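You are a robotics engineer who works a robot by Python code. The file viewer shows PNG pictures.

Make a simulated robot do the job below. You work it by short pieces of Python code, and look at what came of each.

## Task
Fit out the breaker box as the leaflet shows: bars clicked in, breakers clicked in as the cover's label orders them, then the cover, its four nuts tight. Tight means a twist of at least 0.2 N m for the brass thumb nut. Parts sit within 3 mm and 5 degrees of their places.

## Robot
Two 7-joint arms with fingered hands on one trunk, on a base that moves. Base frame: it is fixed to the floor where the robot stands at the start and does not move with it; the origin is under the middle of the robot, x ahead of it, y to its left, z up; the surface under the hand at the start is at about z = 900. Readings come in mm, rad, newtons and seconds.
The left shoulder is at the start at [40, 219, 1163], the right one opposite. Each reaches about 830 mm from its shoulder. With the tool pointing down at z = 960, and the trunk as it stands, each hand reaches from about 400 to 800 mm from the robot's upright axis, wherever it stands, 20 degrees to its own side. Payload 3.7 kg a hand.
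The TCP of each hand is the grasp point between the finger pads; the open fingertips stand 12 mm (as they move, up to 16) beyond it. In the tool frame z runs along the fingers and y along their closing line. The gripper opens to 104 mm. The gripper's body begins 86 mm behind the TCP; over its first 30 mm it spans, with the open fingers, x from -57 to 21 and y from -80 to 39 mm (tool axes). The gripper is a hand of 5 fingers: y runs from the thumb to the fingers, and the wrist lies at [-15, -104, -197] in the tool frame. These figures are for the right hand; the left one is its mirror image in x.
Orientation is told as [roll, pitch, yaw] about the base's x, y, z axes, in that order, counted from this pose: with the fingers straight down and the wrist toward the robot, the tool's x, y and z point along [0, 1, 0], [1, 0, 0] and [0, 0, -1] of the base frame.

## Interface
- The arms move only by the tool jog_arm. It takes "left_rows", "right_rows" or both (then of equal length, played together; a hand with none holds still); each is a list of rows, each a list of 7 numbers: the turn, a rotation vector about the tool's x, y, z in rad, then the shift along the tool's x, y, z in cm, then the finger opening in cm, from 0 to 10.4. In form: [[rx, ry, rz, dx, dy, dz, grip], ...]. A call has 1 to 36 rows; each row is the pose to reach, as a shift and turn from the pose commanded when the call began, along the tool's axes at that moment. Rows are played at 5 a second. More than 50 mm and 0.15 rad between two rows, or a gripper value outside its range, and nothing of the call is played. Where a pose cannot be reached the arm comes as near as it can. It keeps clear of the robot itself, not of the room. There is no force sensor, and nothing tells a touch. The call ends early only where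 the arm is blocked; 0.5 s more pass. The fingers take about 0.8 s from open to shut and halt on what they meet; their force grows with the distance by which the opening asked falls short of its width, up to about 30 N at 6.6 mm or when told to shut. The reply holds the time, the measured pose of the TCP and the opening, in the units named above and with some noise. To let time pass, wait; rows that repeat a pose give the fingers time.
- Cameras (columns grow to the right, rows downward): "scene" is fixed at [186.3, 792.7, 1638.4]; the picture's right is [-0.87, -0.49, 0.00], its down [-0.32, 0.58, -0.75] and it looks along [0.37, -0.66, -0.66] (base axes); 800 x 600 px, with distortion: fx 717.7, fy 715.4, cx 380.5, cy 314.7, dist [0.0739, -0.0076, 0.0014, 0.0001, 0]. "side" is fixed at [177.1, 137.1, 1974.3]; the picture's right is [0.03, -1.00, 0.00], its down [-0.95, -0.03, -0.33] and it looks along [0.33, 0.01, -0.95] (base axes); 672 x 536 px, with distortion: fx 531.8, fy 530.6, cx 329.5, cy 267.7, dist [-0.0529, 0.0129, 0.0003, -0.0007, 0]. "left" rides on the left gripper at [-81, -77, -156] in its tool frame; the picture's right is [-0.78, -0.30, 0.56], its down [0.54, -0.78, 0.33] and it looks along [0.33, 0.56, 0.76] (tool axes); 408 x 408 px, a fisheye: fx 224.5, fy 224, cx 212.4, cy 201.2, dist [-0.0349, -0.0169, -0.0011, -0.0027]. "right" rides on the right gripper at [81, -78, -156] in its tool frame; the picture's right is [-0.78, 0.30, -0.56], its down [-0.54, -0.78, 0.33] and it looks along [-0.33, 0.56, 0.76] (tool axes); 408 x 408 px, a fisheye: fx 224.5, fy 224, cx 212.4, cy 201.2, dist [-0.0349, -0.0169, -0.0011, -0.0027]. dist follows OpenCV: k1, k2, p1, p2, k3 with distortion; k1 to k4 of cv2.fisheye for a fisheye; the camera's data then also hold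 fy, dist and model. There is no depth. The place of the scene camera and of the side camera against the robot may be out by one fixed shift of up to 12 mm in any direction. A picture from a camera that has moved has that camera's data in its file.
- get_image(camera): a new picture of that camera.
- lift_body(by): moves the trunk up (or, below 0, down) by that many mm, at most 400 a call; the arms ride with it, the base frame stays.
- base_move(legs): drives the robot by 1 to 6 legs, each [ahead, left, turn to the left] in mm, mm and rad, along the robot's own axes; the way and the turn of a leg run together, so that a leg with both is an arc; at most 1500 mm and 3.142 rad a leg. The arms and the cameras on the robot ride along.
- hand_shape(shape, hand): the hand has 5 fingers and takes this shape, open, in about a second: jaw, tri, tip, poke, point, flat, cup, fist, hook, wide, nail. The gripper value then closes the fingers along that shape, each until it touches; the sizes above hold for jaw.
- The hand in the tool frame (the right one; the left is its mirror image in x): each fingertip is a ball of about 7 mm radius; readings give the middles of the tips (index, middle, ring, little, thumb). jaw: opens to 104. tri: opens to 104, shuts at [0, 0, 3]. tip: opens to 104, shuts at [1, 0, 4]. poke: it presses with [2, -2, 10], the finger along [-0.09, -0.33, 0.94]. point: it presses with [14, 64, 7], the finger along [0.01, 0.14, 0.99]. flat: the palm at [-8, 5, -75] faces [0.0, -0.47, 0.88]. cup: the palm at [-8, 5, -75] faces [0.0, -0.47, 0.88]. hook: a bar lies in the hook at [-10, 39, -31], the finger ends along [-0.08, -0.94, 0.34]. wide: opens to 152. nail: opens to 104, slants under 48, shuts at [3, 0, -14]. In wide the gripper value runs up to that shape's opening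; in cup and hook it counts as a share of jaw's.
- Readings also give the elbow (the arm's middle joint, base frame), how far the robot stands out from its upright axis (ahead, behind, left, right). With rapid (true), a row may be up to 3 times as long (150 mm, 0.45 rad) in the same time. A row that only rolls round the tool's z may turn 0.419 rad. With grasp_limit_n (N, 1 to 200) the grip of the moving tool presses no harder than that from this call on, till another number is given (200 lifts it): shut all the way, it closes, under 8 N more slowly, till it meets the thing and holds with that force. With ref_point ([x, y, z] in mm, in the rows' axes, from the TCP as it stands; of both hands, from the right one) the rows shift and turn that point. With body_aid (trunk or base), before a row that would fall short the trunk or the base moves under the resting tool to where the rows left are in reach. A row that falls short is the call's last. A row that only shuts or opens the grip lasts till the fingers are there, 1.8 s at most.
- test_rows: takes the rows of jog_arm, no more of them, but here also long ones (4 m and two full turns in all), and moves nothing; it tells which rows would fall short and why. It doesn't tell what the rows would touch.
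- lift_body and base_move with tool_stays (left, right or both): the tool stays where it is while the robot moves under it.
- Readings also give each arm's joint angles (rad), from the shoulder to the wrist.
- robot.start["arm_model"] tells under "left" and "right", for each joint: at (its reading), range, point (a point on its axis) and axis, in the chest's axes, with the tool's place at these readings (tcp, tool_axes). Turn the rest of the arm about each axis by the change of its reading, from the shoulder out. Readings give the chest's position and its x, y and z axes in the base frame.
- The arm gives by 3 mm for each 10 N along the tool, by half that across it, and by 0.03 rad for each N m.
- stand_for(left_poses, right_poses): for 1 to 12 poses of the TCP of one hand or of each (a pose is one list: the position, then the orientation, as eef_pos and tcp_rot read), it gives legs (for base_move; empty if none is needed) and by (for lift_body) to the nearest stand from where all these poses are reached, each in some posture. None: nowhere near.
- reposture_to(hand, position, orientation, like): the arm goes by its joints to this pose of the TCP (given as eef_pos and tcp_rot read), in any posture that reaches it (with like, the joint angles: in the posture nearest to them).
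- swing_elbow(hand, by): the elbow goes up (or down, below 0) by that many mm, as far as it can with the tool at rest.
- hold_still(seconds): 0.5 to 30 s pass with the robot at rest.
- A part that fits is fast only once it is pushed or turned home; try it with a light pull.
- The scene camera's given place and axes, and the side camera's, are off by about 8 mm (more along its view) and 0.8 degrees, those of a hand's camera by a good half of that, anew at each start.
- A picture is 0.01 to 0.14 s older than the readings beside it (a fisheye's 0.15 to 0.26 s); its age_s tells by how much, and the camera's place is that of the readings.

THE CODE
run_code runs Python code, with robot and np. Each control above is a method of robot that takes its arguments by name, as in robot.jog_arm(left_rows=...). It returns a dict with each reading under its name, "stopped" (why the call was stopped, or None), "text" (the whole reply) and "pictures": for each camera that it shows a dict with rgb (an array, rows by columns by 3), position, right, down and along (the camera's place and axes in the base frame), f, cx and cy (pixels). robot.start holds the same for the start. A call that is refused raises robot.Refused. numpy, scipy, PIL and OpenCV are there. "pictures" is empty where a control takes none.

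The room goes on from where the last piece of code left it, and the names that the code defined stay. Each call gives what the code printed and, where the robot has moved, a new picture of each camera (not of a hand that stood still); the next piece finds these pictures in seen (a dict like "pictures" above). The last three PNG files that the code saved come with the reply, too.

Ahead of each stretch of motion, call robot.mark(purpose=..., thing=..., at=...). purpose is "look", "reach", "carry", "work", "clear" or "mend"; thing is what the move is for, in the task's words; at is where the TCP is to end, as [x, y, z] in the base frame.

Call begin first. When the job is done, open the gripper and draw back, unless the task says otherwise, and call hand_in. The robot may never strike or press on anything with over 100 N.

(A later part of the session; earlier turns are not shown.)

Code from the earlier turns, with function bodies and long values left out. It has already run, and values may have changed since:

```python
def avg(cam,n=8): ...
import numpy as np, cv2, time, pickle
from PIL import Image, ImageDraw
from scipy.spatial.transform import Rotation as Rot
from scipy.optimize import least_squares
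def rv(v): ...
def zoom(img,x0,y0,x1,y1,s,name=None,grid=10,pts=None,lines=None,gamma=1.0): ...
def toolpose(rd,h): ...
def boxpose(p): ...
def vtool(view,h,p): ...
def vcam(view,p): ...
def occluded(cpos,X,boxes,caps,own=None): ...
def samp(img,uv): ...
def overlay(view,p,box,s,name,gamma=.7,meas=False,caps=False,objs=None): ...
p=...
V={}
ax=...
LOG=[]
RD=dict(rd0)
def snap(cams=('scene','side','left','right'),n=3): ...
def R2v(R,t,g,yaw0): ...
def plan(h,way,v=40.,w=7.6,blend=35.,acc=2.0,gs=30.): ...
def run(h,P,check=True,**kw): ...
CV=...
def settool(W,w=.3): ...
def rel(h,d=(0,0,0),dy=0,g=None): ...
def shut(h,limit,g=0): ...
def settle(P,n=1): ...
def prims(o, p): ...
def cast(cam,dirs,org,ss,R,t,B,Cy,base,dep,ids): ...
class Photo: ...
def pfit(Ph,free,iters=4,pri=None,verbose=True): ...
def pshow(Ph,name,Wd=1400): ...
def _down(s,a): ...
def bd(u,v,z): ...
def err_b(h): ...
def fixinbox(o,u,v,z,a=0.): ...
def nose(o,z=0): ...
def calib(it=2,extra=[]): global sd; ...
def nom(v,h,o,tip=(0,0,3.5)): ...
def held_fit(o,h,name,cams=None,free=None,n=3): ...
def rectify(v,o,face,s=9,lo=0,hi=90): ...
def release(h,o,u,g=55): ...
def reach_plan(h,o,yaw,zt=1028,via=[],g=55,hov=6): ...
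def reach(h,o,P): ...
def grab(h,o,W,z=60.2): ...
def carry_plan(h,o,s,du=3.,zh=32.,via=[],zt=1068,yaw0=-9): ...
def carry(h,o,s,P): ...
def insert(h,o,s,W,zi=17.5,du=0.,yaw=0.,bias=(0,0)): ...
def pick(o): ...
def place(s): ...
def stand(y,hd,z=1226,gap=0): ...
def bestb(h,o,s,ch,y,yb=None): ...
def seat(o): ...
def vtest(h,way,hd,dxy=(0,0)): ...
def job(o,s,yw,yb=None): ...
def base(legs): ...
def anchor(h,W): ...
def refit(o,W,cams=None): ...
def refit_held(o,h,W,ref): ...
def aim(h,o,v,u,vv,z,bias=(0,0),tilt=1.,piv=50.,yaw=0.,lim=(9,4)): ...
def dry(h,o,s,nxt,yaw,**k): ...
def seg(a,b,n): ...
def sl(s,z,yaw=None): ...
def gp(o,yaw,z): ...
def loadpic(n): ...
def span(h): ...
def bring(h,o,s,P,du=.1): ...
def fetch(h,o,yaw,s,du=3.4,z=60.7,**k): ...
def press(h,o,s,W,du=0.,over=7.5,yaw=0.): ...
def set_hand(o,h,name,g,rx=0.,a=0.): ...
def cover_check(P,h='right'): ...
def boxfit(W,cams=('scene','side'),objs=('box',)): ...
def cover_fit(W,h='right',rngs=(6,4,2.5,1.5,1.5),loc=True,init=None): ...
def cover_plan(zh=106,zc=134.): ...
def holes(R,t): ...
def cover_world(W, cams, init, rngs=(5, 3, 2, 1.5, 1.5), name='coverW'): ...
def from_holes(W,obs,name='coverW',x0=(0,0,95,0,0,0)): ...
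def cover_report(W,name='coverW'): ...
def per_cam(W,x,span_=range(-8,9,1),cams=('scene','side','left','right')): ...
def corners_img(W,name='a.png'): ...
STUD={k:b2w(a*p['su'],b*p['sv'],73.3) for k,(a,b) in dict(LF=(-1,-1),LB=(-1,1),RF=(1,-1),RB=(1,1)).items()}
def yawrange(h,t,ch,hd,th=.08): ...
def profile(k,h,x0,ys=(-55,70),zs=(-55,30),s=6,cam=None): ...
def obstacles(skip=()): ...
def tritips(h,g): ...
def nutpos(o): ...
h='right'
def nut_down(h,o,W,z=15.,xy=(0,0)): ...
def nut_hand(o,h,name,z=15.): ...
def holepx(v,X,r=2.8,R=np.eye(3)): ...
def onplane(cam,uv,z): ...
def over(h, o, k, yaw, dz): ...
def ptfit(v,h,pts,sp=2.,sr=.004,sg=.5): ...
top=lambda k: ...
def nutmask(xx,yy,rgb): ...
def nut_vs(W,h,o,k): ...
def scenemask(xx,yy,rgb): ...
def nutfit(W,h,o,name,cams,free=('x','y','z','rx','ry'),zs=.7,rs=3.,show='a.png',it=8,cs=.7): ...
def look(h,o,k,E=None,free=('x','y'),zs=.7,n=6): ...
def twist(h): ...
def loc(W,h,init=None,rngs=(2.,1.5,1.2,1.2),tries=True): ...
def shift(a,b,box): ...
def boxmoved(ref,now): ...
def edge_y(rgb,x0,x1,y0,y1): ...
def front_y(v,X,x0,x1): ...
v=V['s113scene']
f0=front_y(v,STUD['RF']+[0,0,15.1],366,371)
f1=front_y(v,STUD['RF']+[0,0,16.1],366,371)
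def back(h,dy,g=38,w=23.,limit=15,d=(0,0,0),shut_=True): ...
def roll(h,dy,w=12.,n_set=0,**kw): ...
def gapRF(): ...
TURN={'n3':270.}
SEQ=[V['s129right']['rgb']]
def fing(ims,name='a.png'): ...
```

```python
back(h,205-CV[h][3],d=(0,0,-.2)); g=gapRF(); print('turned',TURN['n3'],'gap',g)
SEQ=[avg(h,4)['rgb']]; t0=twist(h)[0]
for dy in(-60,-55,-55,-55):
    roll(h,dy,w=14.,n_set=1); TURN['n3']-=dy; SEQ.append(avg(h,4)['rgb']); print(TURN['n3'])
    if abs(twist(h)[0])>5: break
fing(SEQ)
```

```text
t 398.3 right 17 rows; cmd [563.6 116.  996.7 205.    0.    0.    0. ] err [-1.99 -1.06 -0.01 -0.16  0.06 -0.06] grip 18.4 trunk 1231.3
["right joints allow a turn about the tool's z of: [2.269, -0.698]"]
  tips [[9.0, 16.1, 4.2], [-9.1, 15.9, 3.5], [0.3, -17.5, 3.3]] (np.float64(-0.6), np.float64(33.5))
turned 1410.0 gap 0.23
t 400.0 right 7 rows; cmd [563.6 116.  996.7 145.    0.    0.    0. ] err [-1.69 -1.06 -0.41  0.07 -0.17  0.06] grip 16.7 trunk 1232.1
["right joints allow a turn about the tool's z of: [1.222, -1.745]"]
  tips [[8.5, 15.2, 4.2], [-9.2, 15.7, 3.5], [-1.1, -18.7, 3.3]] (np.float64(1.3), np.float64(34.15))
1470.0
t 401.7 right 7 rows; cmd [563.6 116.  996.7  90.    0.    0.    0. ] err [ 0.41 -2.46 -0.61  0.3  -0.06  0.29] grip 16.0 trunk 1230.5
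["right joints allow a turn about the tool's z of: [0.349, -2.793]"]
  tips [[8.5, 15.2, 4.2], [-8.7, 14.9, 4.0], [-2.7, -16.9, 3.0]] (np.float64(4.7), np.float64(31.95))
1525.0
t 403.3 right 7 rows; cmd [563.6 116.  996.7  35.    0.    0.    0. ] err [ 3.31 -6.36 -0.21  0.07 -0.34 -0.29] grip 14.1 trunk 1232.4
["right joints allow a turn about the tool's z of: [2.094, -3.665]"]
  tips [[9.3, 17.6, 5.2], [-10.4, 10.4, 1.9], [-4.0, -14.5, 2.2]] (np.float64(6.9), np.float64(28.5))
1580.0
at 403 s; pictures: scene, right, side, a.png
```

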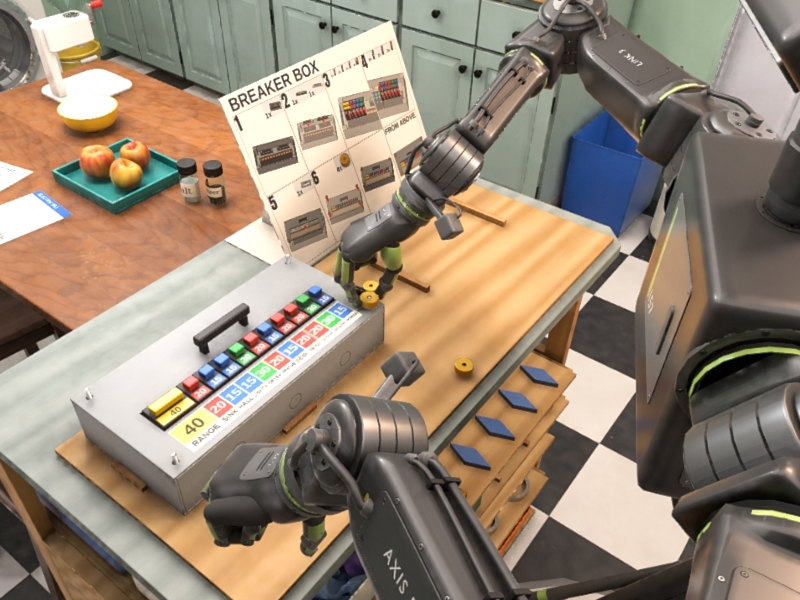

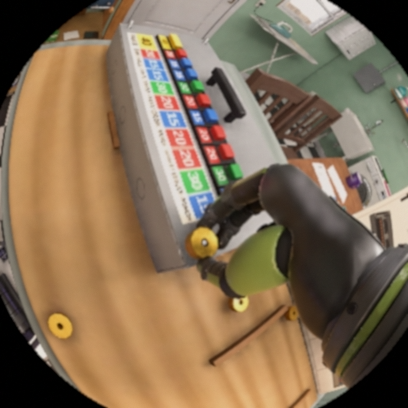

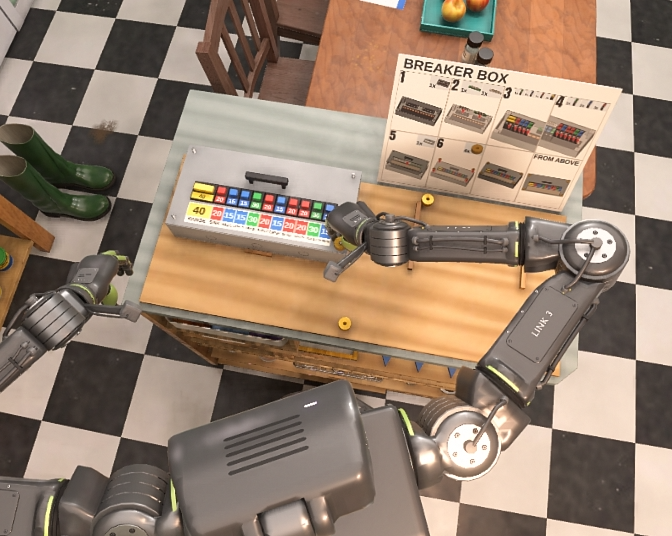

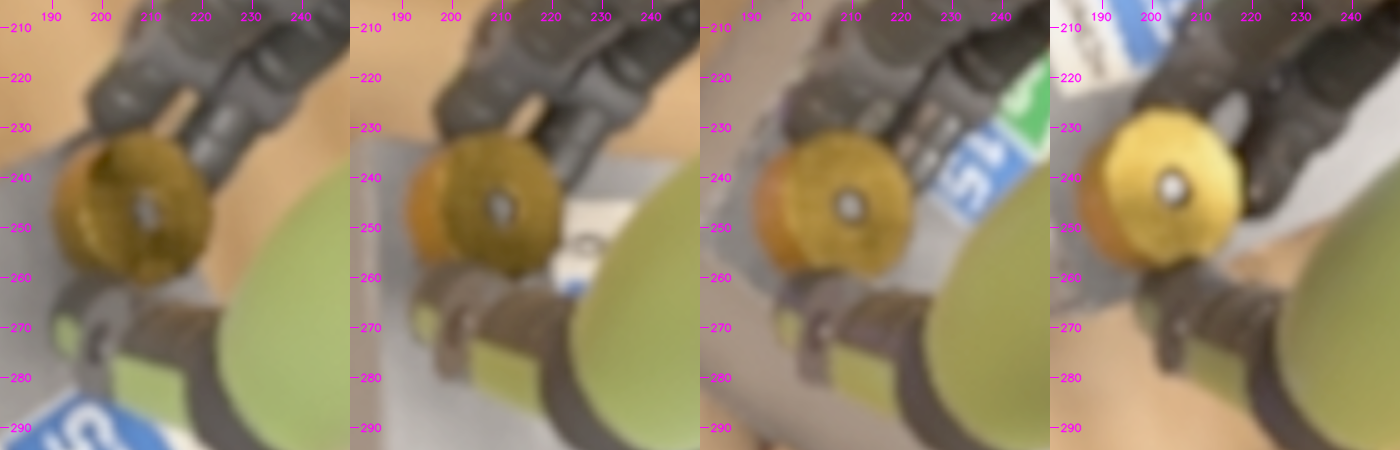

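```python
Wl=snap(('scene','side',h),n=8); settool(Wl); boxmoved('s113',Wl['scene'])
print(shift(V['s113side']['rgb'],Wl['side']['rgb'],(165,180,255,235)))
El=loc(Wl,h); overlay(Wl[h],p,(40,10,320,350),3,'a.png')
print(RD['right_joint angles'],RD['chest position'],RD['chest axes'],RD['robot x, y, heading'],RD['left_eef_pos'])
for e in LOG[-8:]: r=e[1]; print(r['right_joint angles'],r['chest position'],np.array(r['chest axes'])[0],r['left_eef_pos'])
```

```text
s130
left brk [-0.05  0.07]; right brk [0.05 0.11]; LB corner [-0.02 -0.05]; n1 [-0.15 -0.08]; 
[-0.03  0.04]
loc score 182 N 214 e 0.34 actual-cmd [ 2.91 -5.61 -0.43  0.04 -0.33 -0.14] -read [-0.4   0.75 -0.22 -0.03  0.01  0.15] sd [0.19 0.14 0.18]
[1.838, 0.963, -2.035, 2.215, 0.932, -0.923, 1.14] [100.6, 158.8, 1232.4] [[0.9701, 0.2428, -0.0026], [-0.2428, 0.9701, 0.0014], [0.0028, -0.0008, 1.0]] [95.9, 162.1, 0.251] [439.7, 511.7, 1060.6]
[1.672, 0.415, -1.862, 1.312, 2.131, -1.861, -2.452] [100.6, 163.3, 1228.5] [ 0.97  0.24 -0.  ] [439.1, 516.3, 1059.8]
[1.852, 0.949, -2.053, 1.878, 2.058, -0.731, -0.674] [100.6, 162.1, 1228.7] [ 0.97  0.24 -0.  ] [439.6, 515.7, 1060.2]
[1.794, 0.798, -1.962, 2.244, 0.883, -1.356, 1.749] [99.7, 160.2, 1229.5] [ 0.97  0.24 -0.  ] [438.3, 514.1, 1059.7]
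[1.873, 0.323, -2.08, 1.731, 1.677, -1.768, 2.936] [99.9, 164.0, 1230.9] [ 0.97  0.24 -0.  ] [438.9, 515.3, 1059.8]
[1.658, 0.417, -1.843, 1.309, 2.115, -1.868, -2.445] [100.3, 164.0, 1231.3] [ 0.97  0.24 -0.  ] [439.0, 515.2, 1059.9]
[1.651, 0.698, -1.826, 1.463, 2.316, -1.398, -1.662] [100.7, 161.6, 1232.1] [ 0.97  0.24 -0.  ] [439.4, 513.8, 1059.5]
[1.829, 0.956, -2.032, 1.878, 2.046, -0.737, -0.674] [100.1, 161.3, 1230.5] [ 0.97  0.24 -0.  ] [439.6, 513.9, 1059.6]
[1.838, 0.963, -2.035, 2.215, 0.932, -0.923, 1.14] [100.6, 158.8, 1232.4] [ 0.97  0.24 -0.  ] [439.7, 511.7, 1060.6]
at 403 s; pictures: a.png
```

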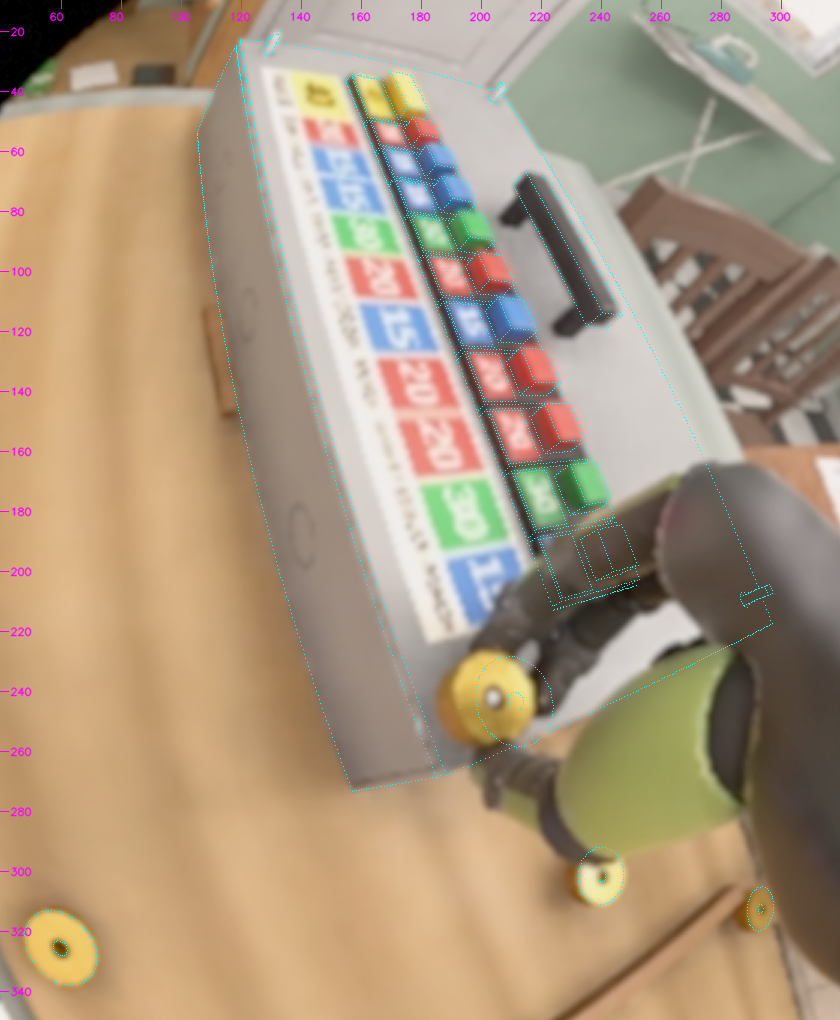

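```python
def relax(Wa,Wb,h):
    Ra,ta=vtool(Wa[h],h,p); Rb,tb=vtool(Wb[h],h,p); w=np.degrees(Rot.from_matrix(Ra@Rb.T).as_rotvec())
    print('loaded - free: shift',(ta-tb).round(2),'turn deg',w.round(3),'-> torque about z %.2f Nm'%(np.radians(w[2])/.03))
def bgturn(va,vb,h):
    # rotation + shift of the hand camera between two views from tracked far points
    A=cv2.cvtColor(va['rgb'],cv2.COLOR_RGB2GRAY); B=cv2.cvtColor(vb['rgb'],cv2.COLOR_RGB2GRAY); cam=vcam(va,p)
    yy,xx=np.mgrid[0:408,0:408]; uv=np.stack([xx.ravel(),yy.ravel()],1).astype(float); D=cam.ray(uv)
    caps=[(a,b,r*1.35) for a,b,r in va['caps']]
    m=(np.hypot(xx-cam.cx,yy-cam.cy)<212)&~occluded(cam.pos,cam.pos+D*3000,[],caps).reshape(408,408); m[:6]=m[-6:]=False; m[:,:6]=m[:,-6:]=False
    pts=cv2.goodFeaturesToTrack(A,600,.01,5,mask=m.astype(np.uint8)); q,st,er=cv2.calcOpticalFlowPyrLK(A,B,pts,None,winSize=(13,13),maxLevel=2,criteria=(3,50,1e-3))
    a=pts[st[:,0]==1,0].astype(float); b=q[st[:,0]==1,0].astype(float); da=cam.ray(a); db=cam.ray(b)
    # depth: cover plane, board plane, else far
    dist=np.full(len(a),2000.); Rb_,tb_=boxpose(p)
    for z,test_ in((p['z0'],lambda X:(X[:,0]>340)&(X[:,0]<860)&(X[:,1]>-420)&(X[:,1]<560)),(STUD['RF'][2]+4,lambda X:(np.abs((X-tb_)@Rb_)[:,:2]<[190,95]).all(1))):
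        s_=(z-cam.pos[2])/np.minimum(da[:,2],-1e-6); ok=test_(cam.pos+da*s_[:,None]); dist[ok]=s_[ok]
    X=cam.pos+da*dist[:,None]; tt=vtool(va,h,p)[1]
    def f(x):
        R=rv(x[:3]); d=X-(tt+x[3:]+R@(cam.pos-tt)); d=d@R; d/=np.linalg.norm(d,axis=1,keepdims=True); return np.r_[((d-db)*224).ravel(),x[3:]/20]
    s_=least_squares(f,np.zeros(6),loss='cauchy',f_scale=.15,x_scale=[.003]*3+[1]*3); r=np.linalg.norm(s_.fun[:-3].reshape(-1,3),axis=1)
    w=-np.degrees(s_.x[:3]); print('tracked %d (far %d), med res %.2f px: loaded - free: shift'%(len(a),(dist>1999).sum(),np.median(r)),(-s_.x[3:]).round(2),'turn deg',w.round(3),'-> %.2f Nm'%(np.radians(w[2])/.03))
    return np.radians(w[2])/.03
o=rel(h,g=40); run(h,[o,o,o],check=False); print(RD[h+'_fingertips'],RD['chest position'])
Wf=snap(('scene',h),n=8); settool(Wf); Ef=loc(Wf,h); relax(Wl,Wf,h); bgturn(Wl[h],Wf[h],h)
fing([Wl[h]['rgb'],Wf[h]['rgb']])
```

```text
t 405.7 right 3 rows; cmd [563.6 116.  996.7  35.    0.    0.   40. ] err [-0.09 -0.96 -1.61  0.24 -0.29 -0.11] grip 39.7 trunk 1232.5
["right joints allow a turn about the tool's z of: [2.094, -3.665]"]
[[9.2, 27.0, 3.4], [-8.9, 27.1, 4.6], [-25.2, -7.1, -55.6], [-36.5, -8.2, -61.9], [-0.2, -28.5, 3.2]] [99.8, 161.8, 1232.5]
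s131
loc score 155 N 191 e 0.41 actual-cmd [-0.07 -1.34 -0.08  0.21 -0.2  -0.08] -read [ 0.02 -0.37  1.53 -0.02  0.09  0.03] sd [0.19 0.16 0.19]
loaded - free: shift [ 2.98 -4.28 -0.34] turn deg [ 0.03 -0.14 -0.18] -> torque about z -0.10 Nm
tracked 376 (far 133), med res 0.35 px: loaded - free: shift [ 3.23 -4.25 -0.5 ] turn deg [ 0.12 -0.07 -0.1 ] -> -0.06 Nm
at 406 s; pictures: scene, right, side, a.png
```

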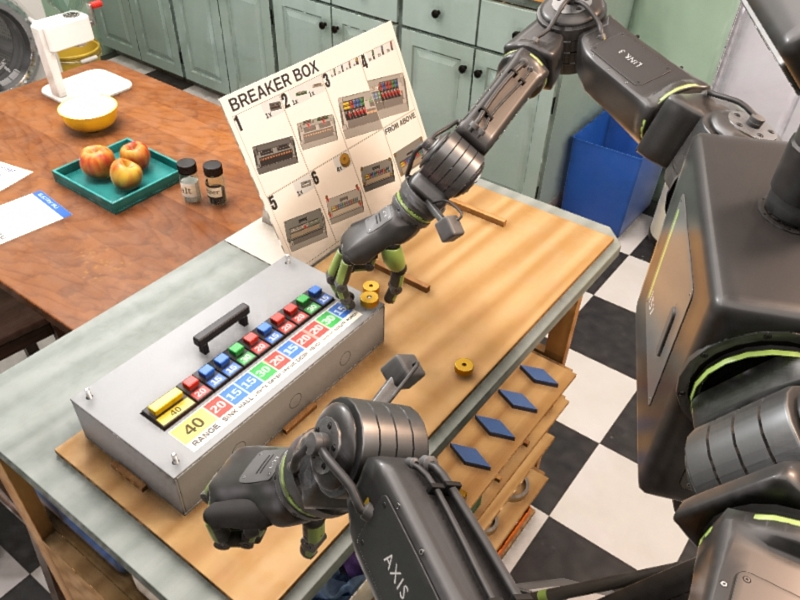

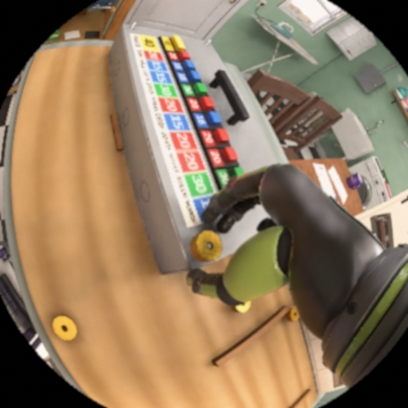

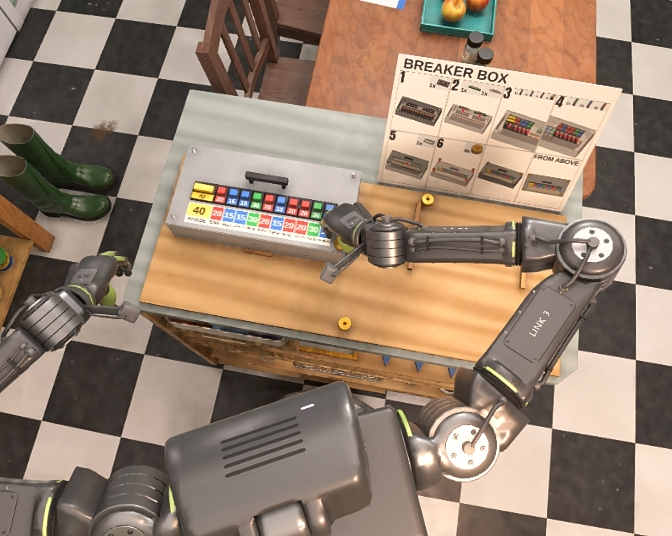

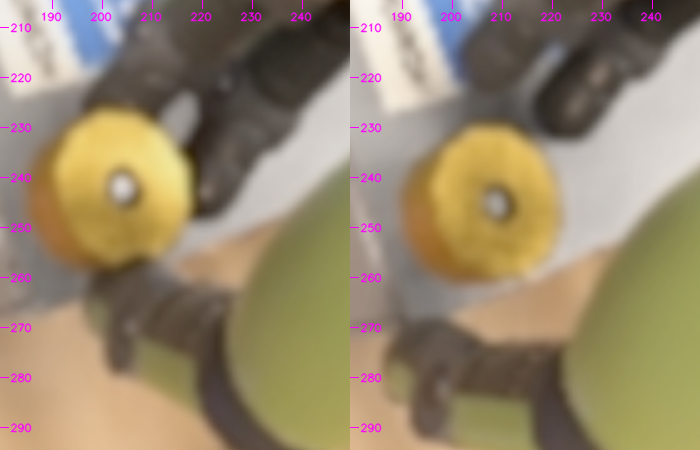

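```python
shut(h,200); Wa=snap((h,),n=6); settool(Wa); Ea=loc(Wa,h); print(twist(h),RD['chest position'])
roll(h,-20,w=7.,n_set=3); print(RD['chest position'])
Wl=snap(('scene',h),n=8); settool(Wl); El=loc(Wl,h); boxmoved('s113',Wl['scene'])
fing([Wf[h]['rgb'],Wa[h]['rgb'],Wl[h]['rgb']])
```

```text
t 407.0 right 1 rows; cmd [563.6 116.  996.7  35.    0.    0.    0. ] err [-1.69 -0.56 -1.61  0.18 -0.06 -0.17] grip 18.2 trunk 1232.4
["right joints allow a turn about the tool's z of: [2.094, -3.665]"]
[[9.6, 16.0, 4.1], [-8.4, 15.3, 3.8], [-25.5, -7.0, -57.0], [-35.8, -8.0, -62.5], [0.6, -16.7, 3.4]]
s132
loc score 160 N 190 e 0.36 actual-cmd [-0.32 -0.04 -0.13  0.2  -0.15 -0.15] -read [ 1.37  0.52  1.48  0.03 -0.09  0.02] sd [0.19 0.16 0.18]
(np.float64(-0.0), np.float64(32.35)) [99.7, 161.7, 1232.4]
t 408.9 right 8 rows; cmd [563.6 116.  996.7  15.    0.    0.    0. ] err [-0.99 -3.86 -1.81 -0.22  0.17  0.17] grip 12.7 trunk 1229.4
["right joints allow a turn about the tool's z of: [1.745, -4.014]"]
  tips [[7.0, 17.6, 3.8], [-11.1, 11.1, 1.7], [-1.6, -15.4, 2.8]] (np.float64(-0.9), np.float64(29.75))
[99.0, 160.8, 1229.4]
s133
loc score 239 N 289 e 0.38 actual-cmd [-1.   -3.98 -0.61 -0.3  -0.03  0.14] -read [-0.01 -0.11  1.2  -0.08 -0.2  -0.03] sd [0.19 0.13 0.19]
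left brk [-0.08  0.06]; right brk [-0.01  0.08]; LB corner [-0.1  -0.03]; n1 [-0.17 -0.05];
at 409 s; pictures: scene, right, side, a.png
```

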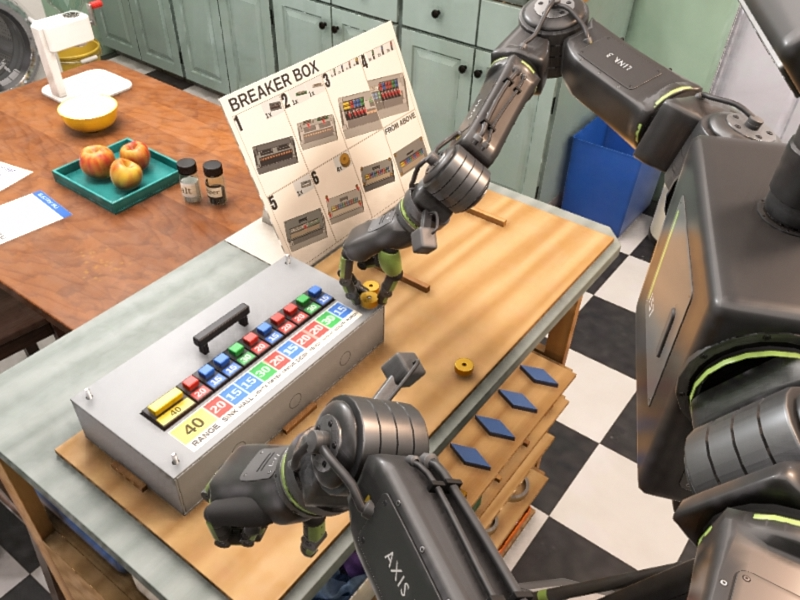

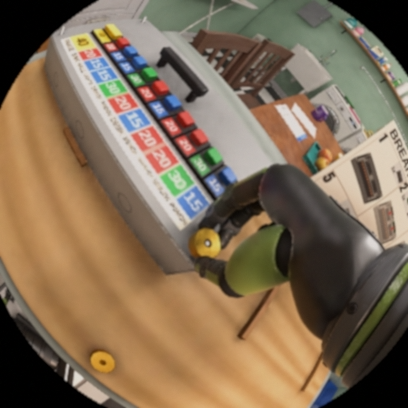

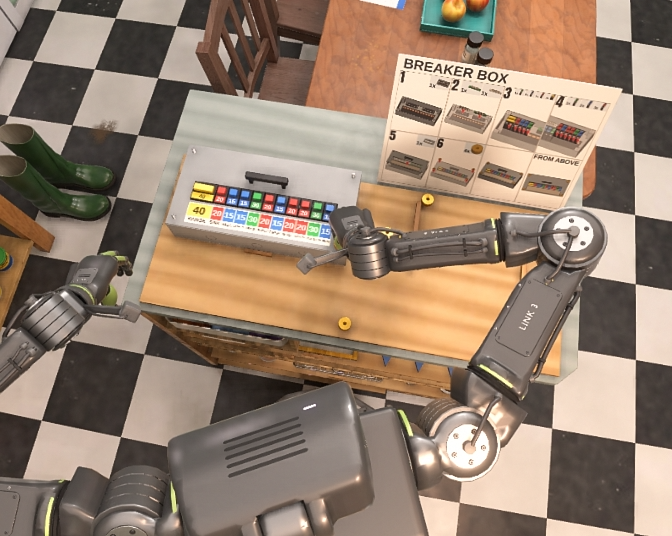

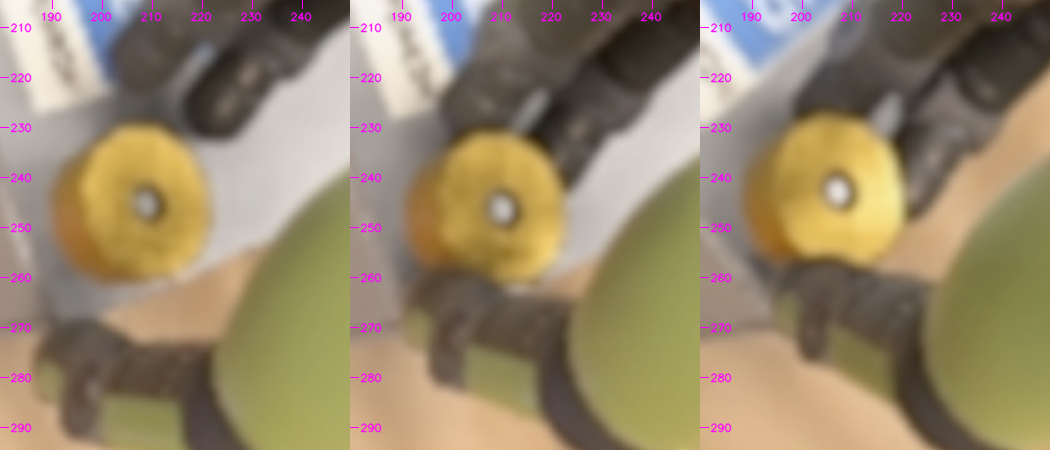

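```python
rows=[]
for i,e in enumerate(LOG):
    r=e[1]
    if 'cmd' not in r: continue
    for hh in('left','right'):
        c=r['cmd'][hh]; m=R2v(*toolpose(r,hh),r[hh+'_grip_width'],c[3]); er=(m-c)[:6]
        if abs(er[2])>4 or abs(er[3])>.55 or np.hypot(er[0],er[1])>4: rows.append((i,r['t'],hh,c[:4].round(0),c[6],r[hh+'_grip_width'],er.round(2),[r[hh+'_fingertips'][j] for j in(0,1,4)]))
for r in rows[-45:]: print(*r)
```

```text
14 25.8 left [741. 342. 955. -99.] 0.0 75.6 [ 1.11 -0.18  6.85  0.06 -0.19  0.51] [[-0.3, 43.2, 4.0], [8.8, -2.1, -59.0], [2.2, -45.8, 2.9]]
26 44.5 left [ 718.  185.  955. -100.] 0.0 80.9 [-1.8   0.28  6.32  0.18  0.13  0.27] [[-0.4, 42.7, 5.2], [8.8, -2.3, -59.1], [0.9, -46.0, 3.9]]
40 69.2 left [676. 401. 976. -10.] 0.0 31.3 [-0.12 -0.17  8.45 -0.18 -0.09 -0.12] [[-8.9, 24.6, 3.8], [10.3, 25.0, 3.9], [1.2, -26.1, 2.3]]
48 84.8 left [672. 363. 978. -10.] 0.0 30.5 [ 0.49 -0.85  7.34 -0.17 -0.27  0.06] [[-9.3, 23.0, 4.4], [9.3, 22.4, 3.8], [0.3, -27.2, 3.2]]
60 109.5 right [667. 338. 977.  -9.] 0.0 31.4 [-0.28  0.79  7.72  0.11 -0.12  0.31] [[9.3, 24.4, 3.9], [-9.4, 24.9, 4.2], [0.4, -26.1, 2.4]]
68 130.6 right [665. 314. 978. -37.] 0.0 28.0 [ 0.84 -0.71  8.95  1.61 -0.78  0.38] [[8.3, 19.7, 3.4], [-7.9, 26.4, 4.1], [-12.2, -26.0, 1.0]]
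73 136.8 right [665. 314. 978.  -8.] 0.0 32.0 [-0.56 -0.05  5.67 -0.13 -0.17  0.11] [[8.5, 23.0, 4.7], [-8.5, 24.4, 3.9], [-0.3, -26.3, 3.3]]
82 155.6 left [660. 290. 976. -11.] 0.0 31.2 [-1.08 -0.15  8.37  0.11  0.03 -0.16] [[-9.1, 24.1, 4.7], [8.1, 23.7, 3.6], [-1.5, -26.2, 2.7]]
90 170.8 left [656. 263. 976. -10.] 0.0 31.4 [ 0.53  1.22  8.92  0.08 -0.25 -0.07] [[-8.6, 22.9, 4.2], [7.6, 23.2, 3.0], [0.1, -27.4, 2.8]]
105 205.0 right [652. 237. 977.  -8.] 0.0 30.8 [ 0.81  1.1   7.88  0.33 -0.21  0.13] [[7.9, 24.3, 4.4], [-11.9, 22.5, 3.5], [-1.6, -27.1, 2.8]]
106 206.3 right [652. 237. 988.  -8.] 0.0 30.8 [ 0.61  1.8  -2.3   0.61 -0.16  0.02] [[7.9, 24.3, 4.4], [-11.9, 22.5, 3.5], [-0.2, -26.9, 3.5]]
114 222.5 right [648. 213. 980. -10.] 0.0 30.9 [ 0.92  0.15  6.43 -0.25 -0.22  0.04] [[9.0, 24.4, 3.9], [-7.9, 23.7, 4.5], [0.4, -27.0, 2.6]]
124 241.4 right [644. 188. 978. -10.] 0.0 31.0 [ 0.41 -0.55  7.05 -0.12 -0.03  0.16] [[8.9, 24.1, 3.7], [-9.7, 24.4, 4.0], [-1.1, -27.1, 2.8]]
133 261.3 right [640. 164. 977.  -9.] 0.0 30.7 [ 0.11  0.63  7.47 -0.17 -0.    0.29] [[8.3, 23.9, 4.2], [-8.5, 24.1, 4.9], [-0.1, -26.6, 3.0]]
142 280.9 right [636. 137. 978. -10.] 0.0 31.0 [-0.07  0.12  7.43 -0.02 -0.23 -0.06] [[9.3, 22.9, 4.1], [-9.2, 23.9, 3.5], [0.2, -26.3, 3.0]]
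189 403.3 right [564. 116. 997.  35.] 0.0 14.1 [ 3.31 -6.36 -0.21  0.07 -0.34 -0.29] [[9.3, 17.6, 5.2], [-10.4, 10.4, 1.9], [-4.0, -14.5, 2.2]]
at 409 s; pictures: none, as the robot has not moved
```

```python
ims=[zoom(x['scene']['rgb'],335,268,405,322,10,None,gamma=.65) for x in (Wf,Wl)]
ims0=[zoom(V['s130scene']['rgb'],335,268,405,322,10,None,gamma=.65),zoom(avg('side',8)['rgb'],318,218,368,257,14,None,gamma=.65)[:540]]
Image.fromarray(np.vstack([np.hstack(ims),np.hstack(ims0)])).save('a.png')
def sharp(i): 
    i=i.astype(np.float32); return np.clip(i+1.0*(i-cv2.GaussianBlur(i,(0,0),1.3)),0,255).astype(np.uint8)
Image.fromarray(np.hstack([zoom(sharp(x[h]['rgb']),180,205,245,290,9,None,gamma=.6) for x in (Wf,Wa,Wl)])).save('b.png')
```

```text
at 409 s; pictures: a.png, b.png
```

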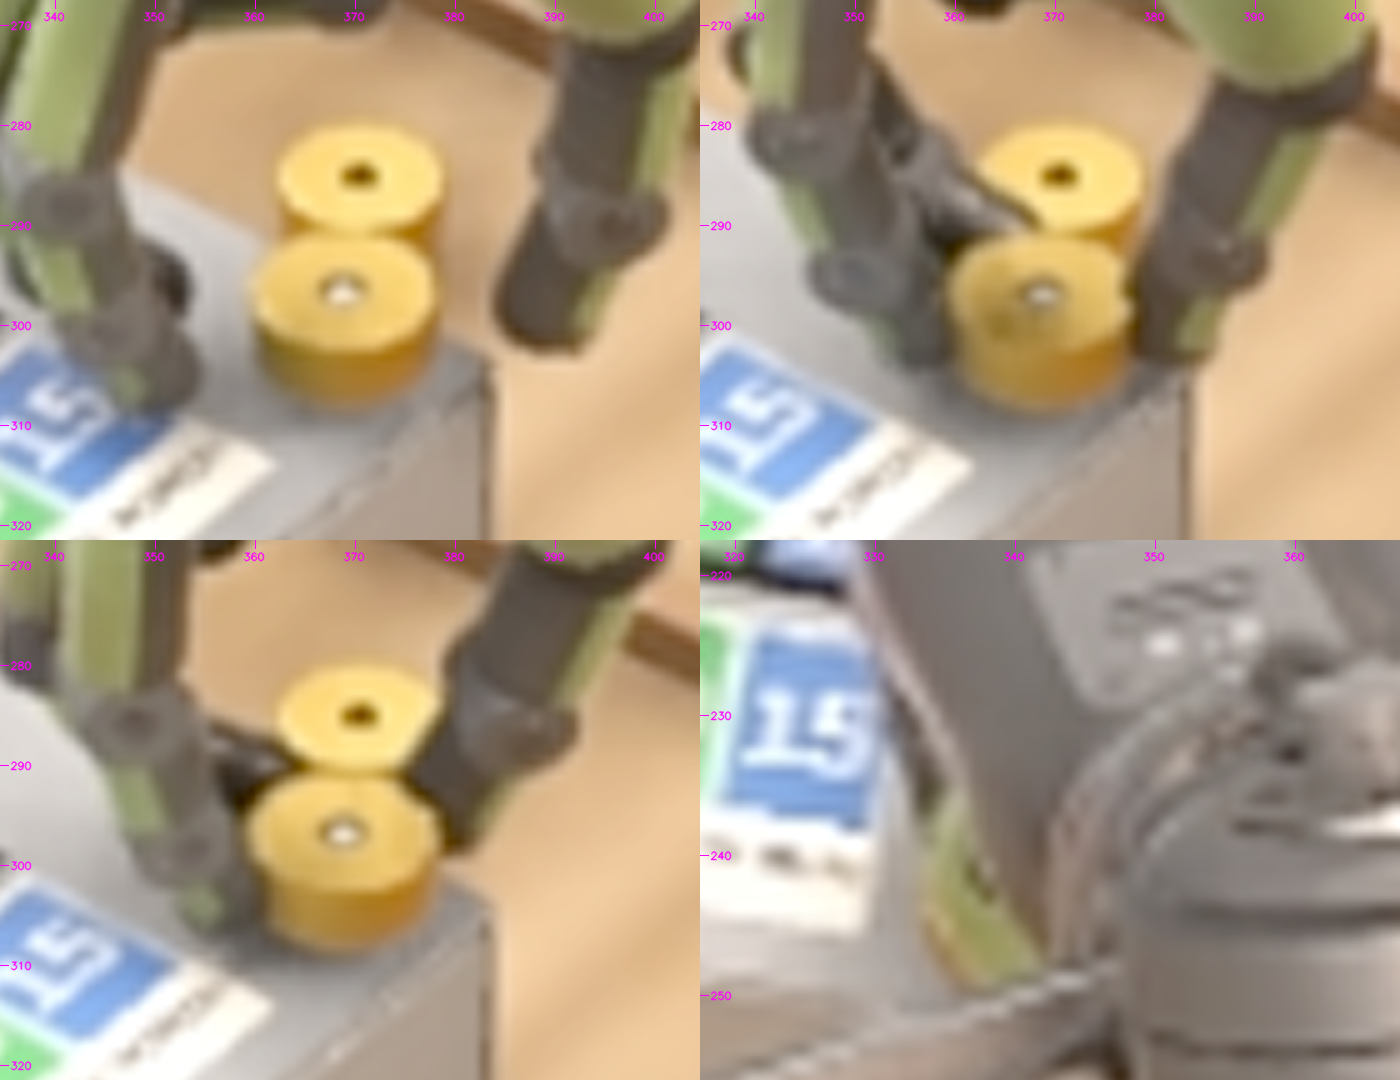

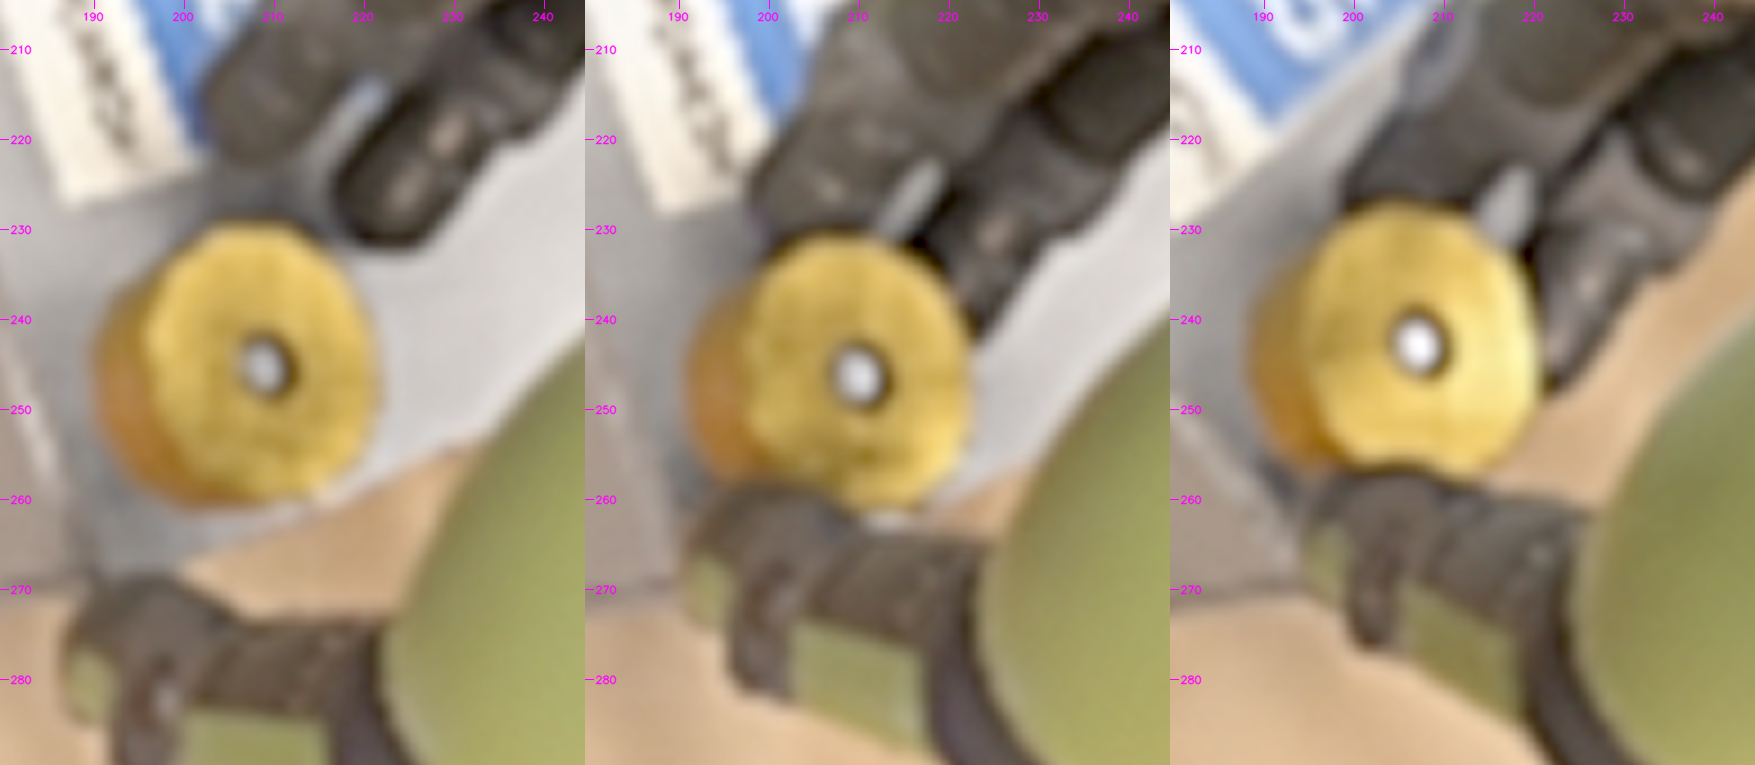

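```python
def polar(v,X,r0=9.,r1=17.,hole=True):
    cam=vcam(v,p); X=np.array(X,float)
    a=np.radians(np.arange(0,360,2.)); r=np.arange(r0,r1,.1)
    P=X+np.stack([np.cos(a)[:,None]*r,np.sin(a)[:,None]*r,0*a[:,None]*r],-1)
    im=samp(v['img'],cam.proj(P.reshape(-1,3)).reshape(len(a),len(r),2)); return a,r,im
def rim(v,X,verbose=True):
    a,r,im=polar(v,X); g=np.linalg.norm(im[:,6:]-im[:,:-6],axis=2); rr=r[3:-3]; g=g*np.exp(-.5*((rr-13)/2.)**2)
    j=np.clip(g.argmax(1),8,len(rr)-9); R=np.zeros(len(a))
    for i in range(len(a)):
        w=np.maximum(g[i,j[i]-8:j[i]+9]-.6*g[i,j[i]],0); R[i]=(w*rr[j[i]-8:j[i]+9]).sum()/max(w.sum(),1e-9)
    s_=g.max(1); return a,R,s_,im
import matplotlib; matplotlib.use('Agg'); import matplotlib.pyplot as plt
fig,ax=plt.subplots(5,1,figsize=(14,12))
items=[(V['s115right'],nutpos('n4')+[0,0,15.1]),(V['s130right'],STUD['RF']+[0,0,15.1]),(Wf[h],STUD['RF']+[0,0,15.1]),(Wa[h],STUD['RF']+[0,0,15.1]),(Wl[h],STUD['RF']+[0,0,15.1])]
for k,(v,X) in enumerate(items):
    a,R,s_,im=rim(v,X); ax[k].imshow(np.clip(im.transpose(1,0,2)/255,0,1)**.7,extent=(-1,359,17,9),aspect='auto'); ax[k].plot(np.degrees(a),R,'b',lw=.8); ax[k].set_xticks(range(0,361,30))
plt.tight_layout(); plt.savefig('a.png',dpi=100); plt.close()
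```

```text
Traceback (most recent call last):
  File "code216", line 12, in <module>
    import matplotlib; matplotlib.use('Agg'); import matplotlib.pyplot as plt
    ^^^^^^^^^^^^^^^^^
ModuleNotFoundError: No module named 'matplotlib'
at 409 s; pictures: none, as the robot has not moved
```

```python
def rimshow(items,name='a.png'):
    out=[]
    for v,X in items:
        a,R,s_,im=rim(v,X); I=(np.clip(im.transpose(1,0,2)/255,0,1)**.7*255).astype(np.uint8); I=np.ascontiguousarray(cv2.resize(I,(1440,240),interpolation=cv2.INTER_CUBIC))
        pts=np.stack([(np.degrees(a)+1)*4,(R-9+.05)*30],1); cv2.polylines(I,[np.round(pts*16).astype(np.int32)],False,(0,0,255),1,cv2.LINE_AA,4)
        for d in range(0,360,30): cv2.line(I,((d+1)*4,0),((d+1)*4,20),(255,0,255),1); cv2.putText(I,str(d),((d+1)*4+2,14),0,.4,(255,0,255),1)
        out.append(I)
    Image.fromarray(np.vstack(out)).save(name)
items=[(V['s115right'],nutpos('n4')+[0,0,15.1]),(V['s130right'],STUD['RF']+[0,0,15.1]),(Wf[h],STUD['RF']+[0,0,15.1]),(Wa[h],STUD['RF']+[0,0,15.1]),(Wl[h],STUD['RF']+[0,0,15.1])]
rimshow(items)
from scipy.ndimage import gaussian_filter1d
a,R,s_,im=rim(*items[0]); F=np.fft.rfft(R)/len(R)*2; print([(n,round(abs(F[n]),2)) for n in range(1,30)])
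```

```text
[(1, np.float64(0.11)), (2, np.float64(0.13)), (3, np.float64(0.05)), (4, np.float64(0.08)), (5, np.float64(0.04)), (6, np.float64(0.05)), (7, np.float64(0.01)), (8, np.float64(0.03)), (9, np.float64(0.05)), (10, np.float64(0.03)), (11, np.float64(0.06)), (12, np.float64(0.12)), (13, np.float64(0.03)), (14, np.float64(0.01)), (15, np.float64(0.02)), (16, np.float64(0.02)), (17, np.float64(0.01)), (18, np.float64(0.01)), (19, np.float64(0.02)), (20, np.float64(0.01)), (21, np.float64(0.02)), (22, np.float64(0.02)), (23, np.float64(0.01)), (24, np.float64(0.01)), (25, np.float64(0.0)), (26, np.float64(0.01)), (27, np.float64(0.01)), (28, np.float64(0.01)), (29, np.float64(0.01))]
at 409 s; pictures: a.png
```

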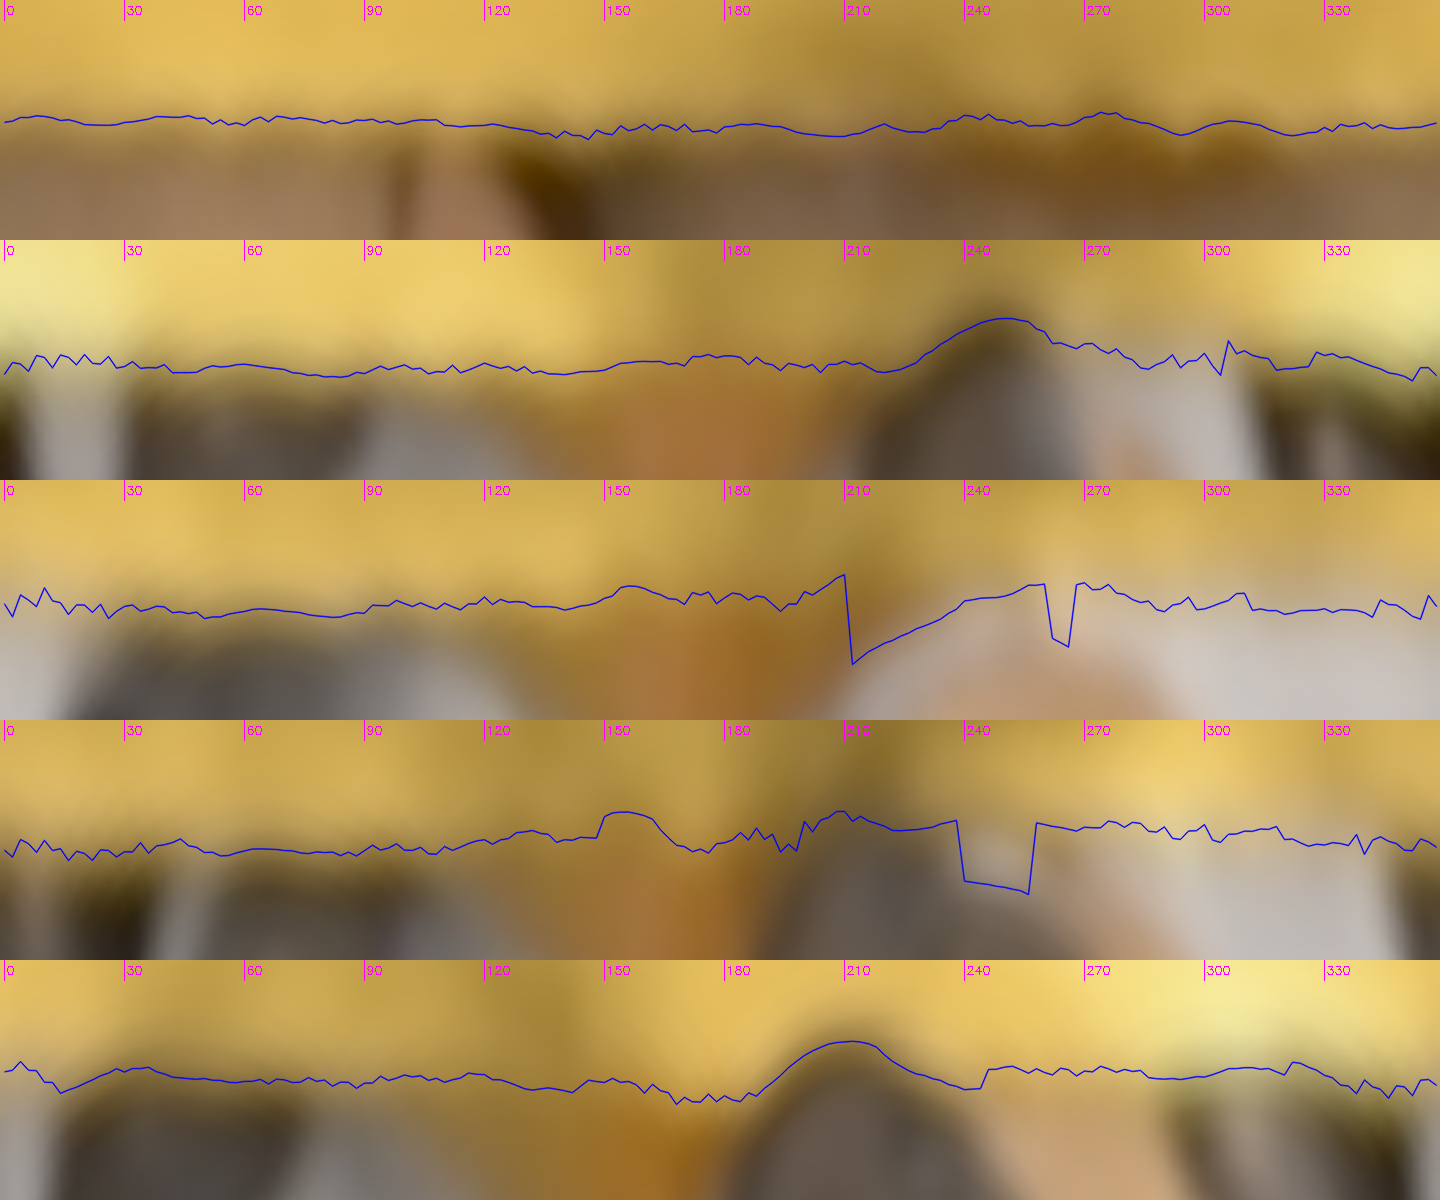

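```python
def phase(v,X,segs=None):
    a,R,s_,im=rim(v,X); from scipy.ndimage import median_filter
    lo=gaussian_filter1d(median_filter(R,15,mode='wrap'),6,mode='wrap'); d=R-lo; ok=(np.abs(d)<.35)&(np.abs(lo-13)<.7)
    ok&=~(cv2.dilate((~ok).astype(np.uint8)[None],np.ones((1,7),np.uint8))[0]>0)
    w=ok*np.minimum(s_/40,1); A=np.stack([np.cos(12*a),np.sin(12*a)],1); c=np.linalg.lstsq(A*w[:,None],d*w,rcond=None)[0]
    res=np.sqrt(((d-A@c)**2*w**2).sum()/(w**2).sum()); am=np.hypot(*c)
    return round(np.degrees(np.arctan2(c[1],c[0]))/12%30,1),round(am,2),round(np.degrees(res/am*np.sqrt(2*3/(w**2).sum()))/12,1)
print([phase(*it) for it in items])
o=rel(h,g=40); run(h,[o,o],check=False); print(RD[h+'_fingertips'],RD['chest position'],RD[h+'_joint angles'],LOG[-2][1][h+'_joint angles'])
Wf2=snap(('scene',h),n=8); settool(Wf2); Ef=loc(Wf2,h); relax(Wl,Wf2,h); bgturn(Wl[h],Wf2[h],h); print(phase(Wf2[h],STUD['RF']+[0,0,15.1]))
```

```text
[(np.float64(23.1), np.float64(0.11), np.float64(0.9)), (np.float64(19.5), np.float64(0.1), np.float64(1.6)), (np.float64(21.0), np.float64(0.12), np.float64(1.1)), (np.float64(22.0), np.float64(0.08), np.float64(2.6)), (np.float64(22.2), np.float64(0.09), np.float64(1.9))]
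t 410.4 right 2 rows; cmd [563.6 116.  996.7  15.    0.    0.   40. ] err [ 0.11 -0.06 -1.01 -0.22  0.06  0.23] grip 39.5 trunk 1228.9
["right joints allow a turn about the tool's z of: [1.745, -4.014]"]
[[7.5, 26.4, 4.2], [-8.9, 26.8, 3.5], [-24.6, -6.9, -55.9], [-37.1, -8.3, -62.7], [-1.1, -28.1, 3.2]] [99.6, 162.7, 1228.9] [1.82, 0.85, -1.995, 2.25, 0.874, -1.211, 1.578] [1.819, 0.855, -1.998, 2.25, 0.873, -1.21, 1.573]
s134
loc score 244 N 297 e 0.40 actual-cmd [-1.28  0.1   0.25 -0.14 -0.03  0.14] -read [-1.39  0.16  1.26  0.08 -0.09 -0.09] sd [0.17 0.12 0.18]
loaded - free: shift [ 0.28 -4.07 -0.87] turn deg [ 0.    0.   -0.16] -> torque about z -0.09 Nm
tracked 405 (far 155), med res 0.24 px: loaded - free: shift [ 0.24 -3.98 -0.8 ] turn deg [-0.01  0.04 -0.19] -> -0.11 Nm
(np.float64(20.7), np.float64(0.08), np.float64(1.4))
at 410 s; pictures: scene, right, side
```

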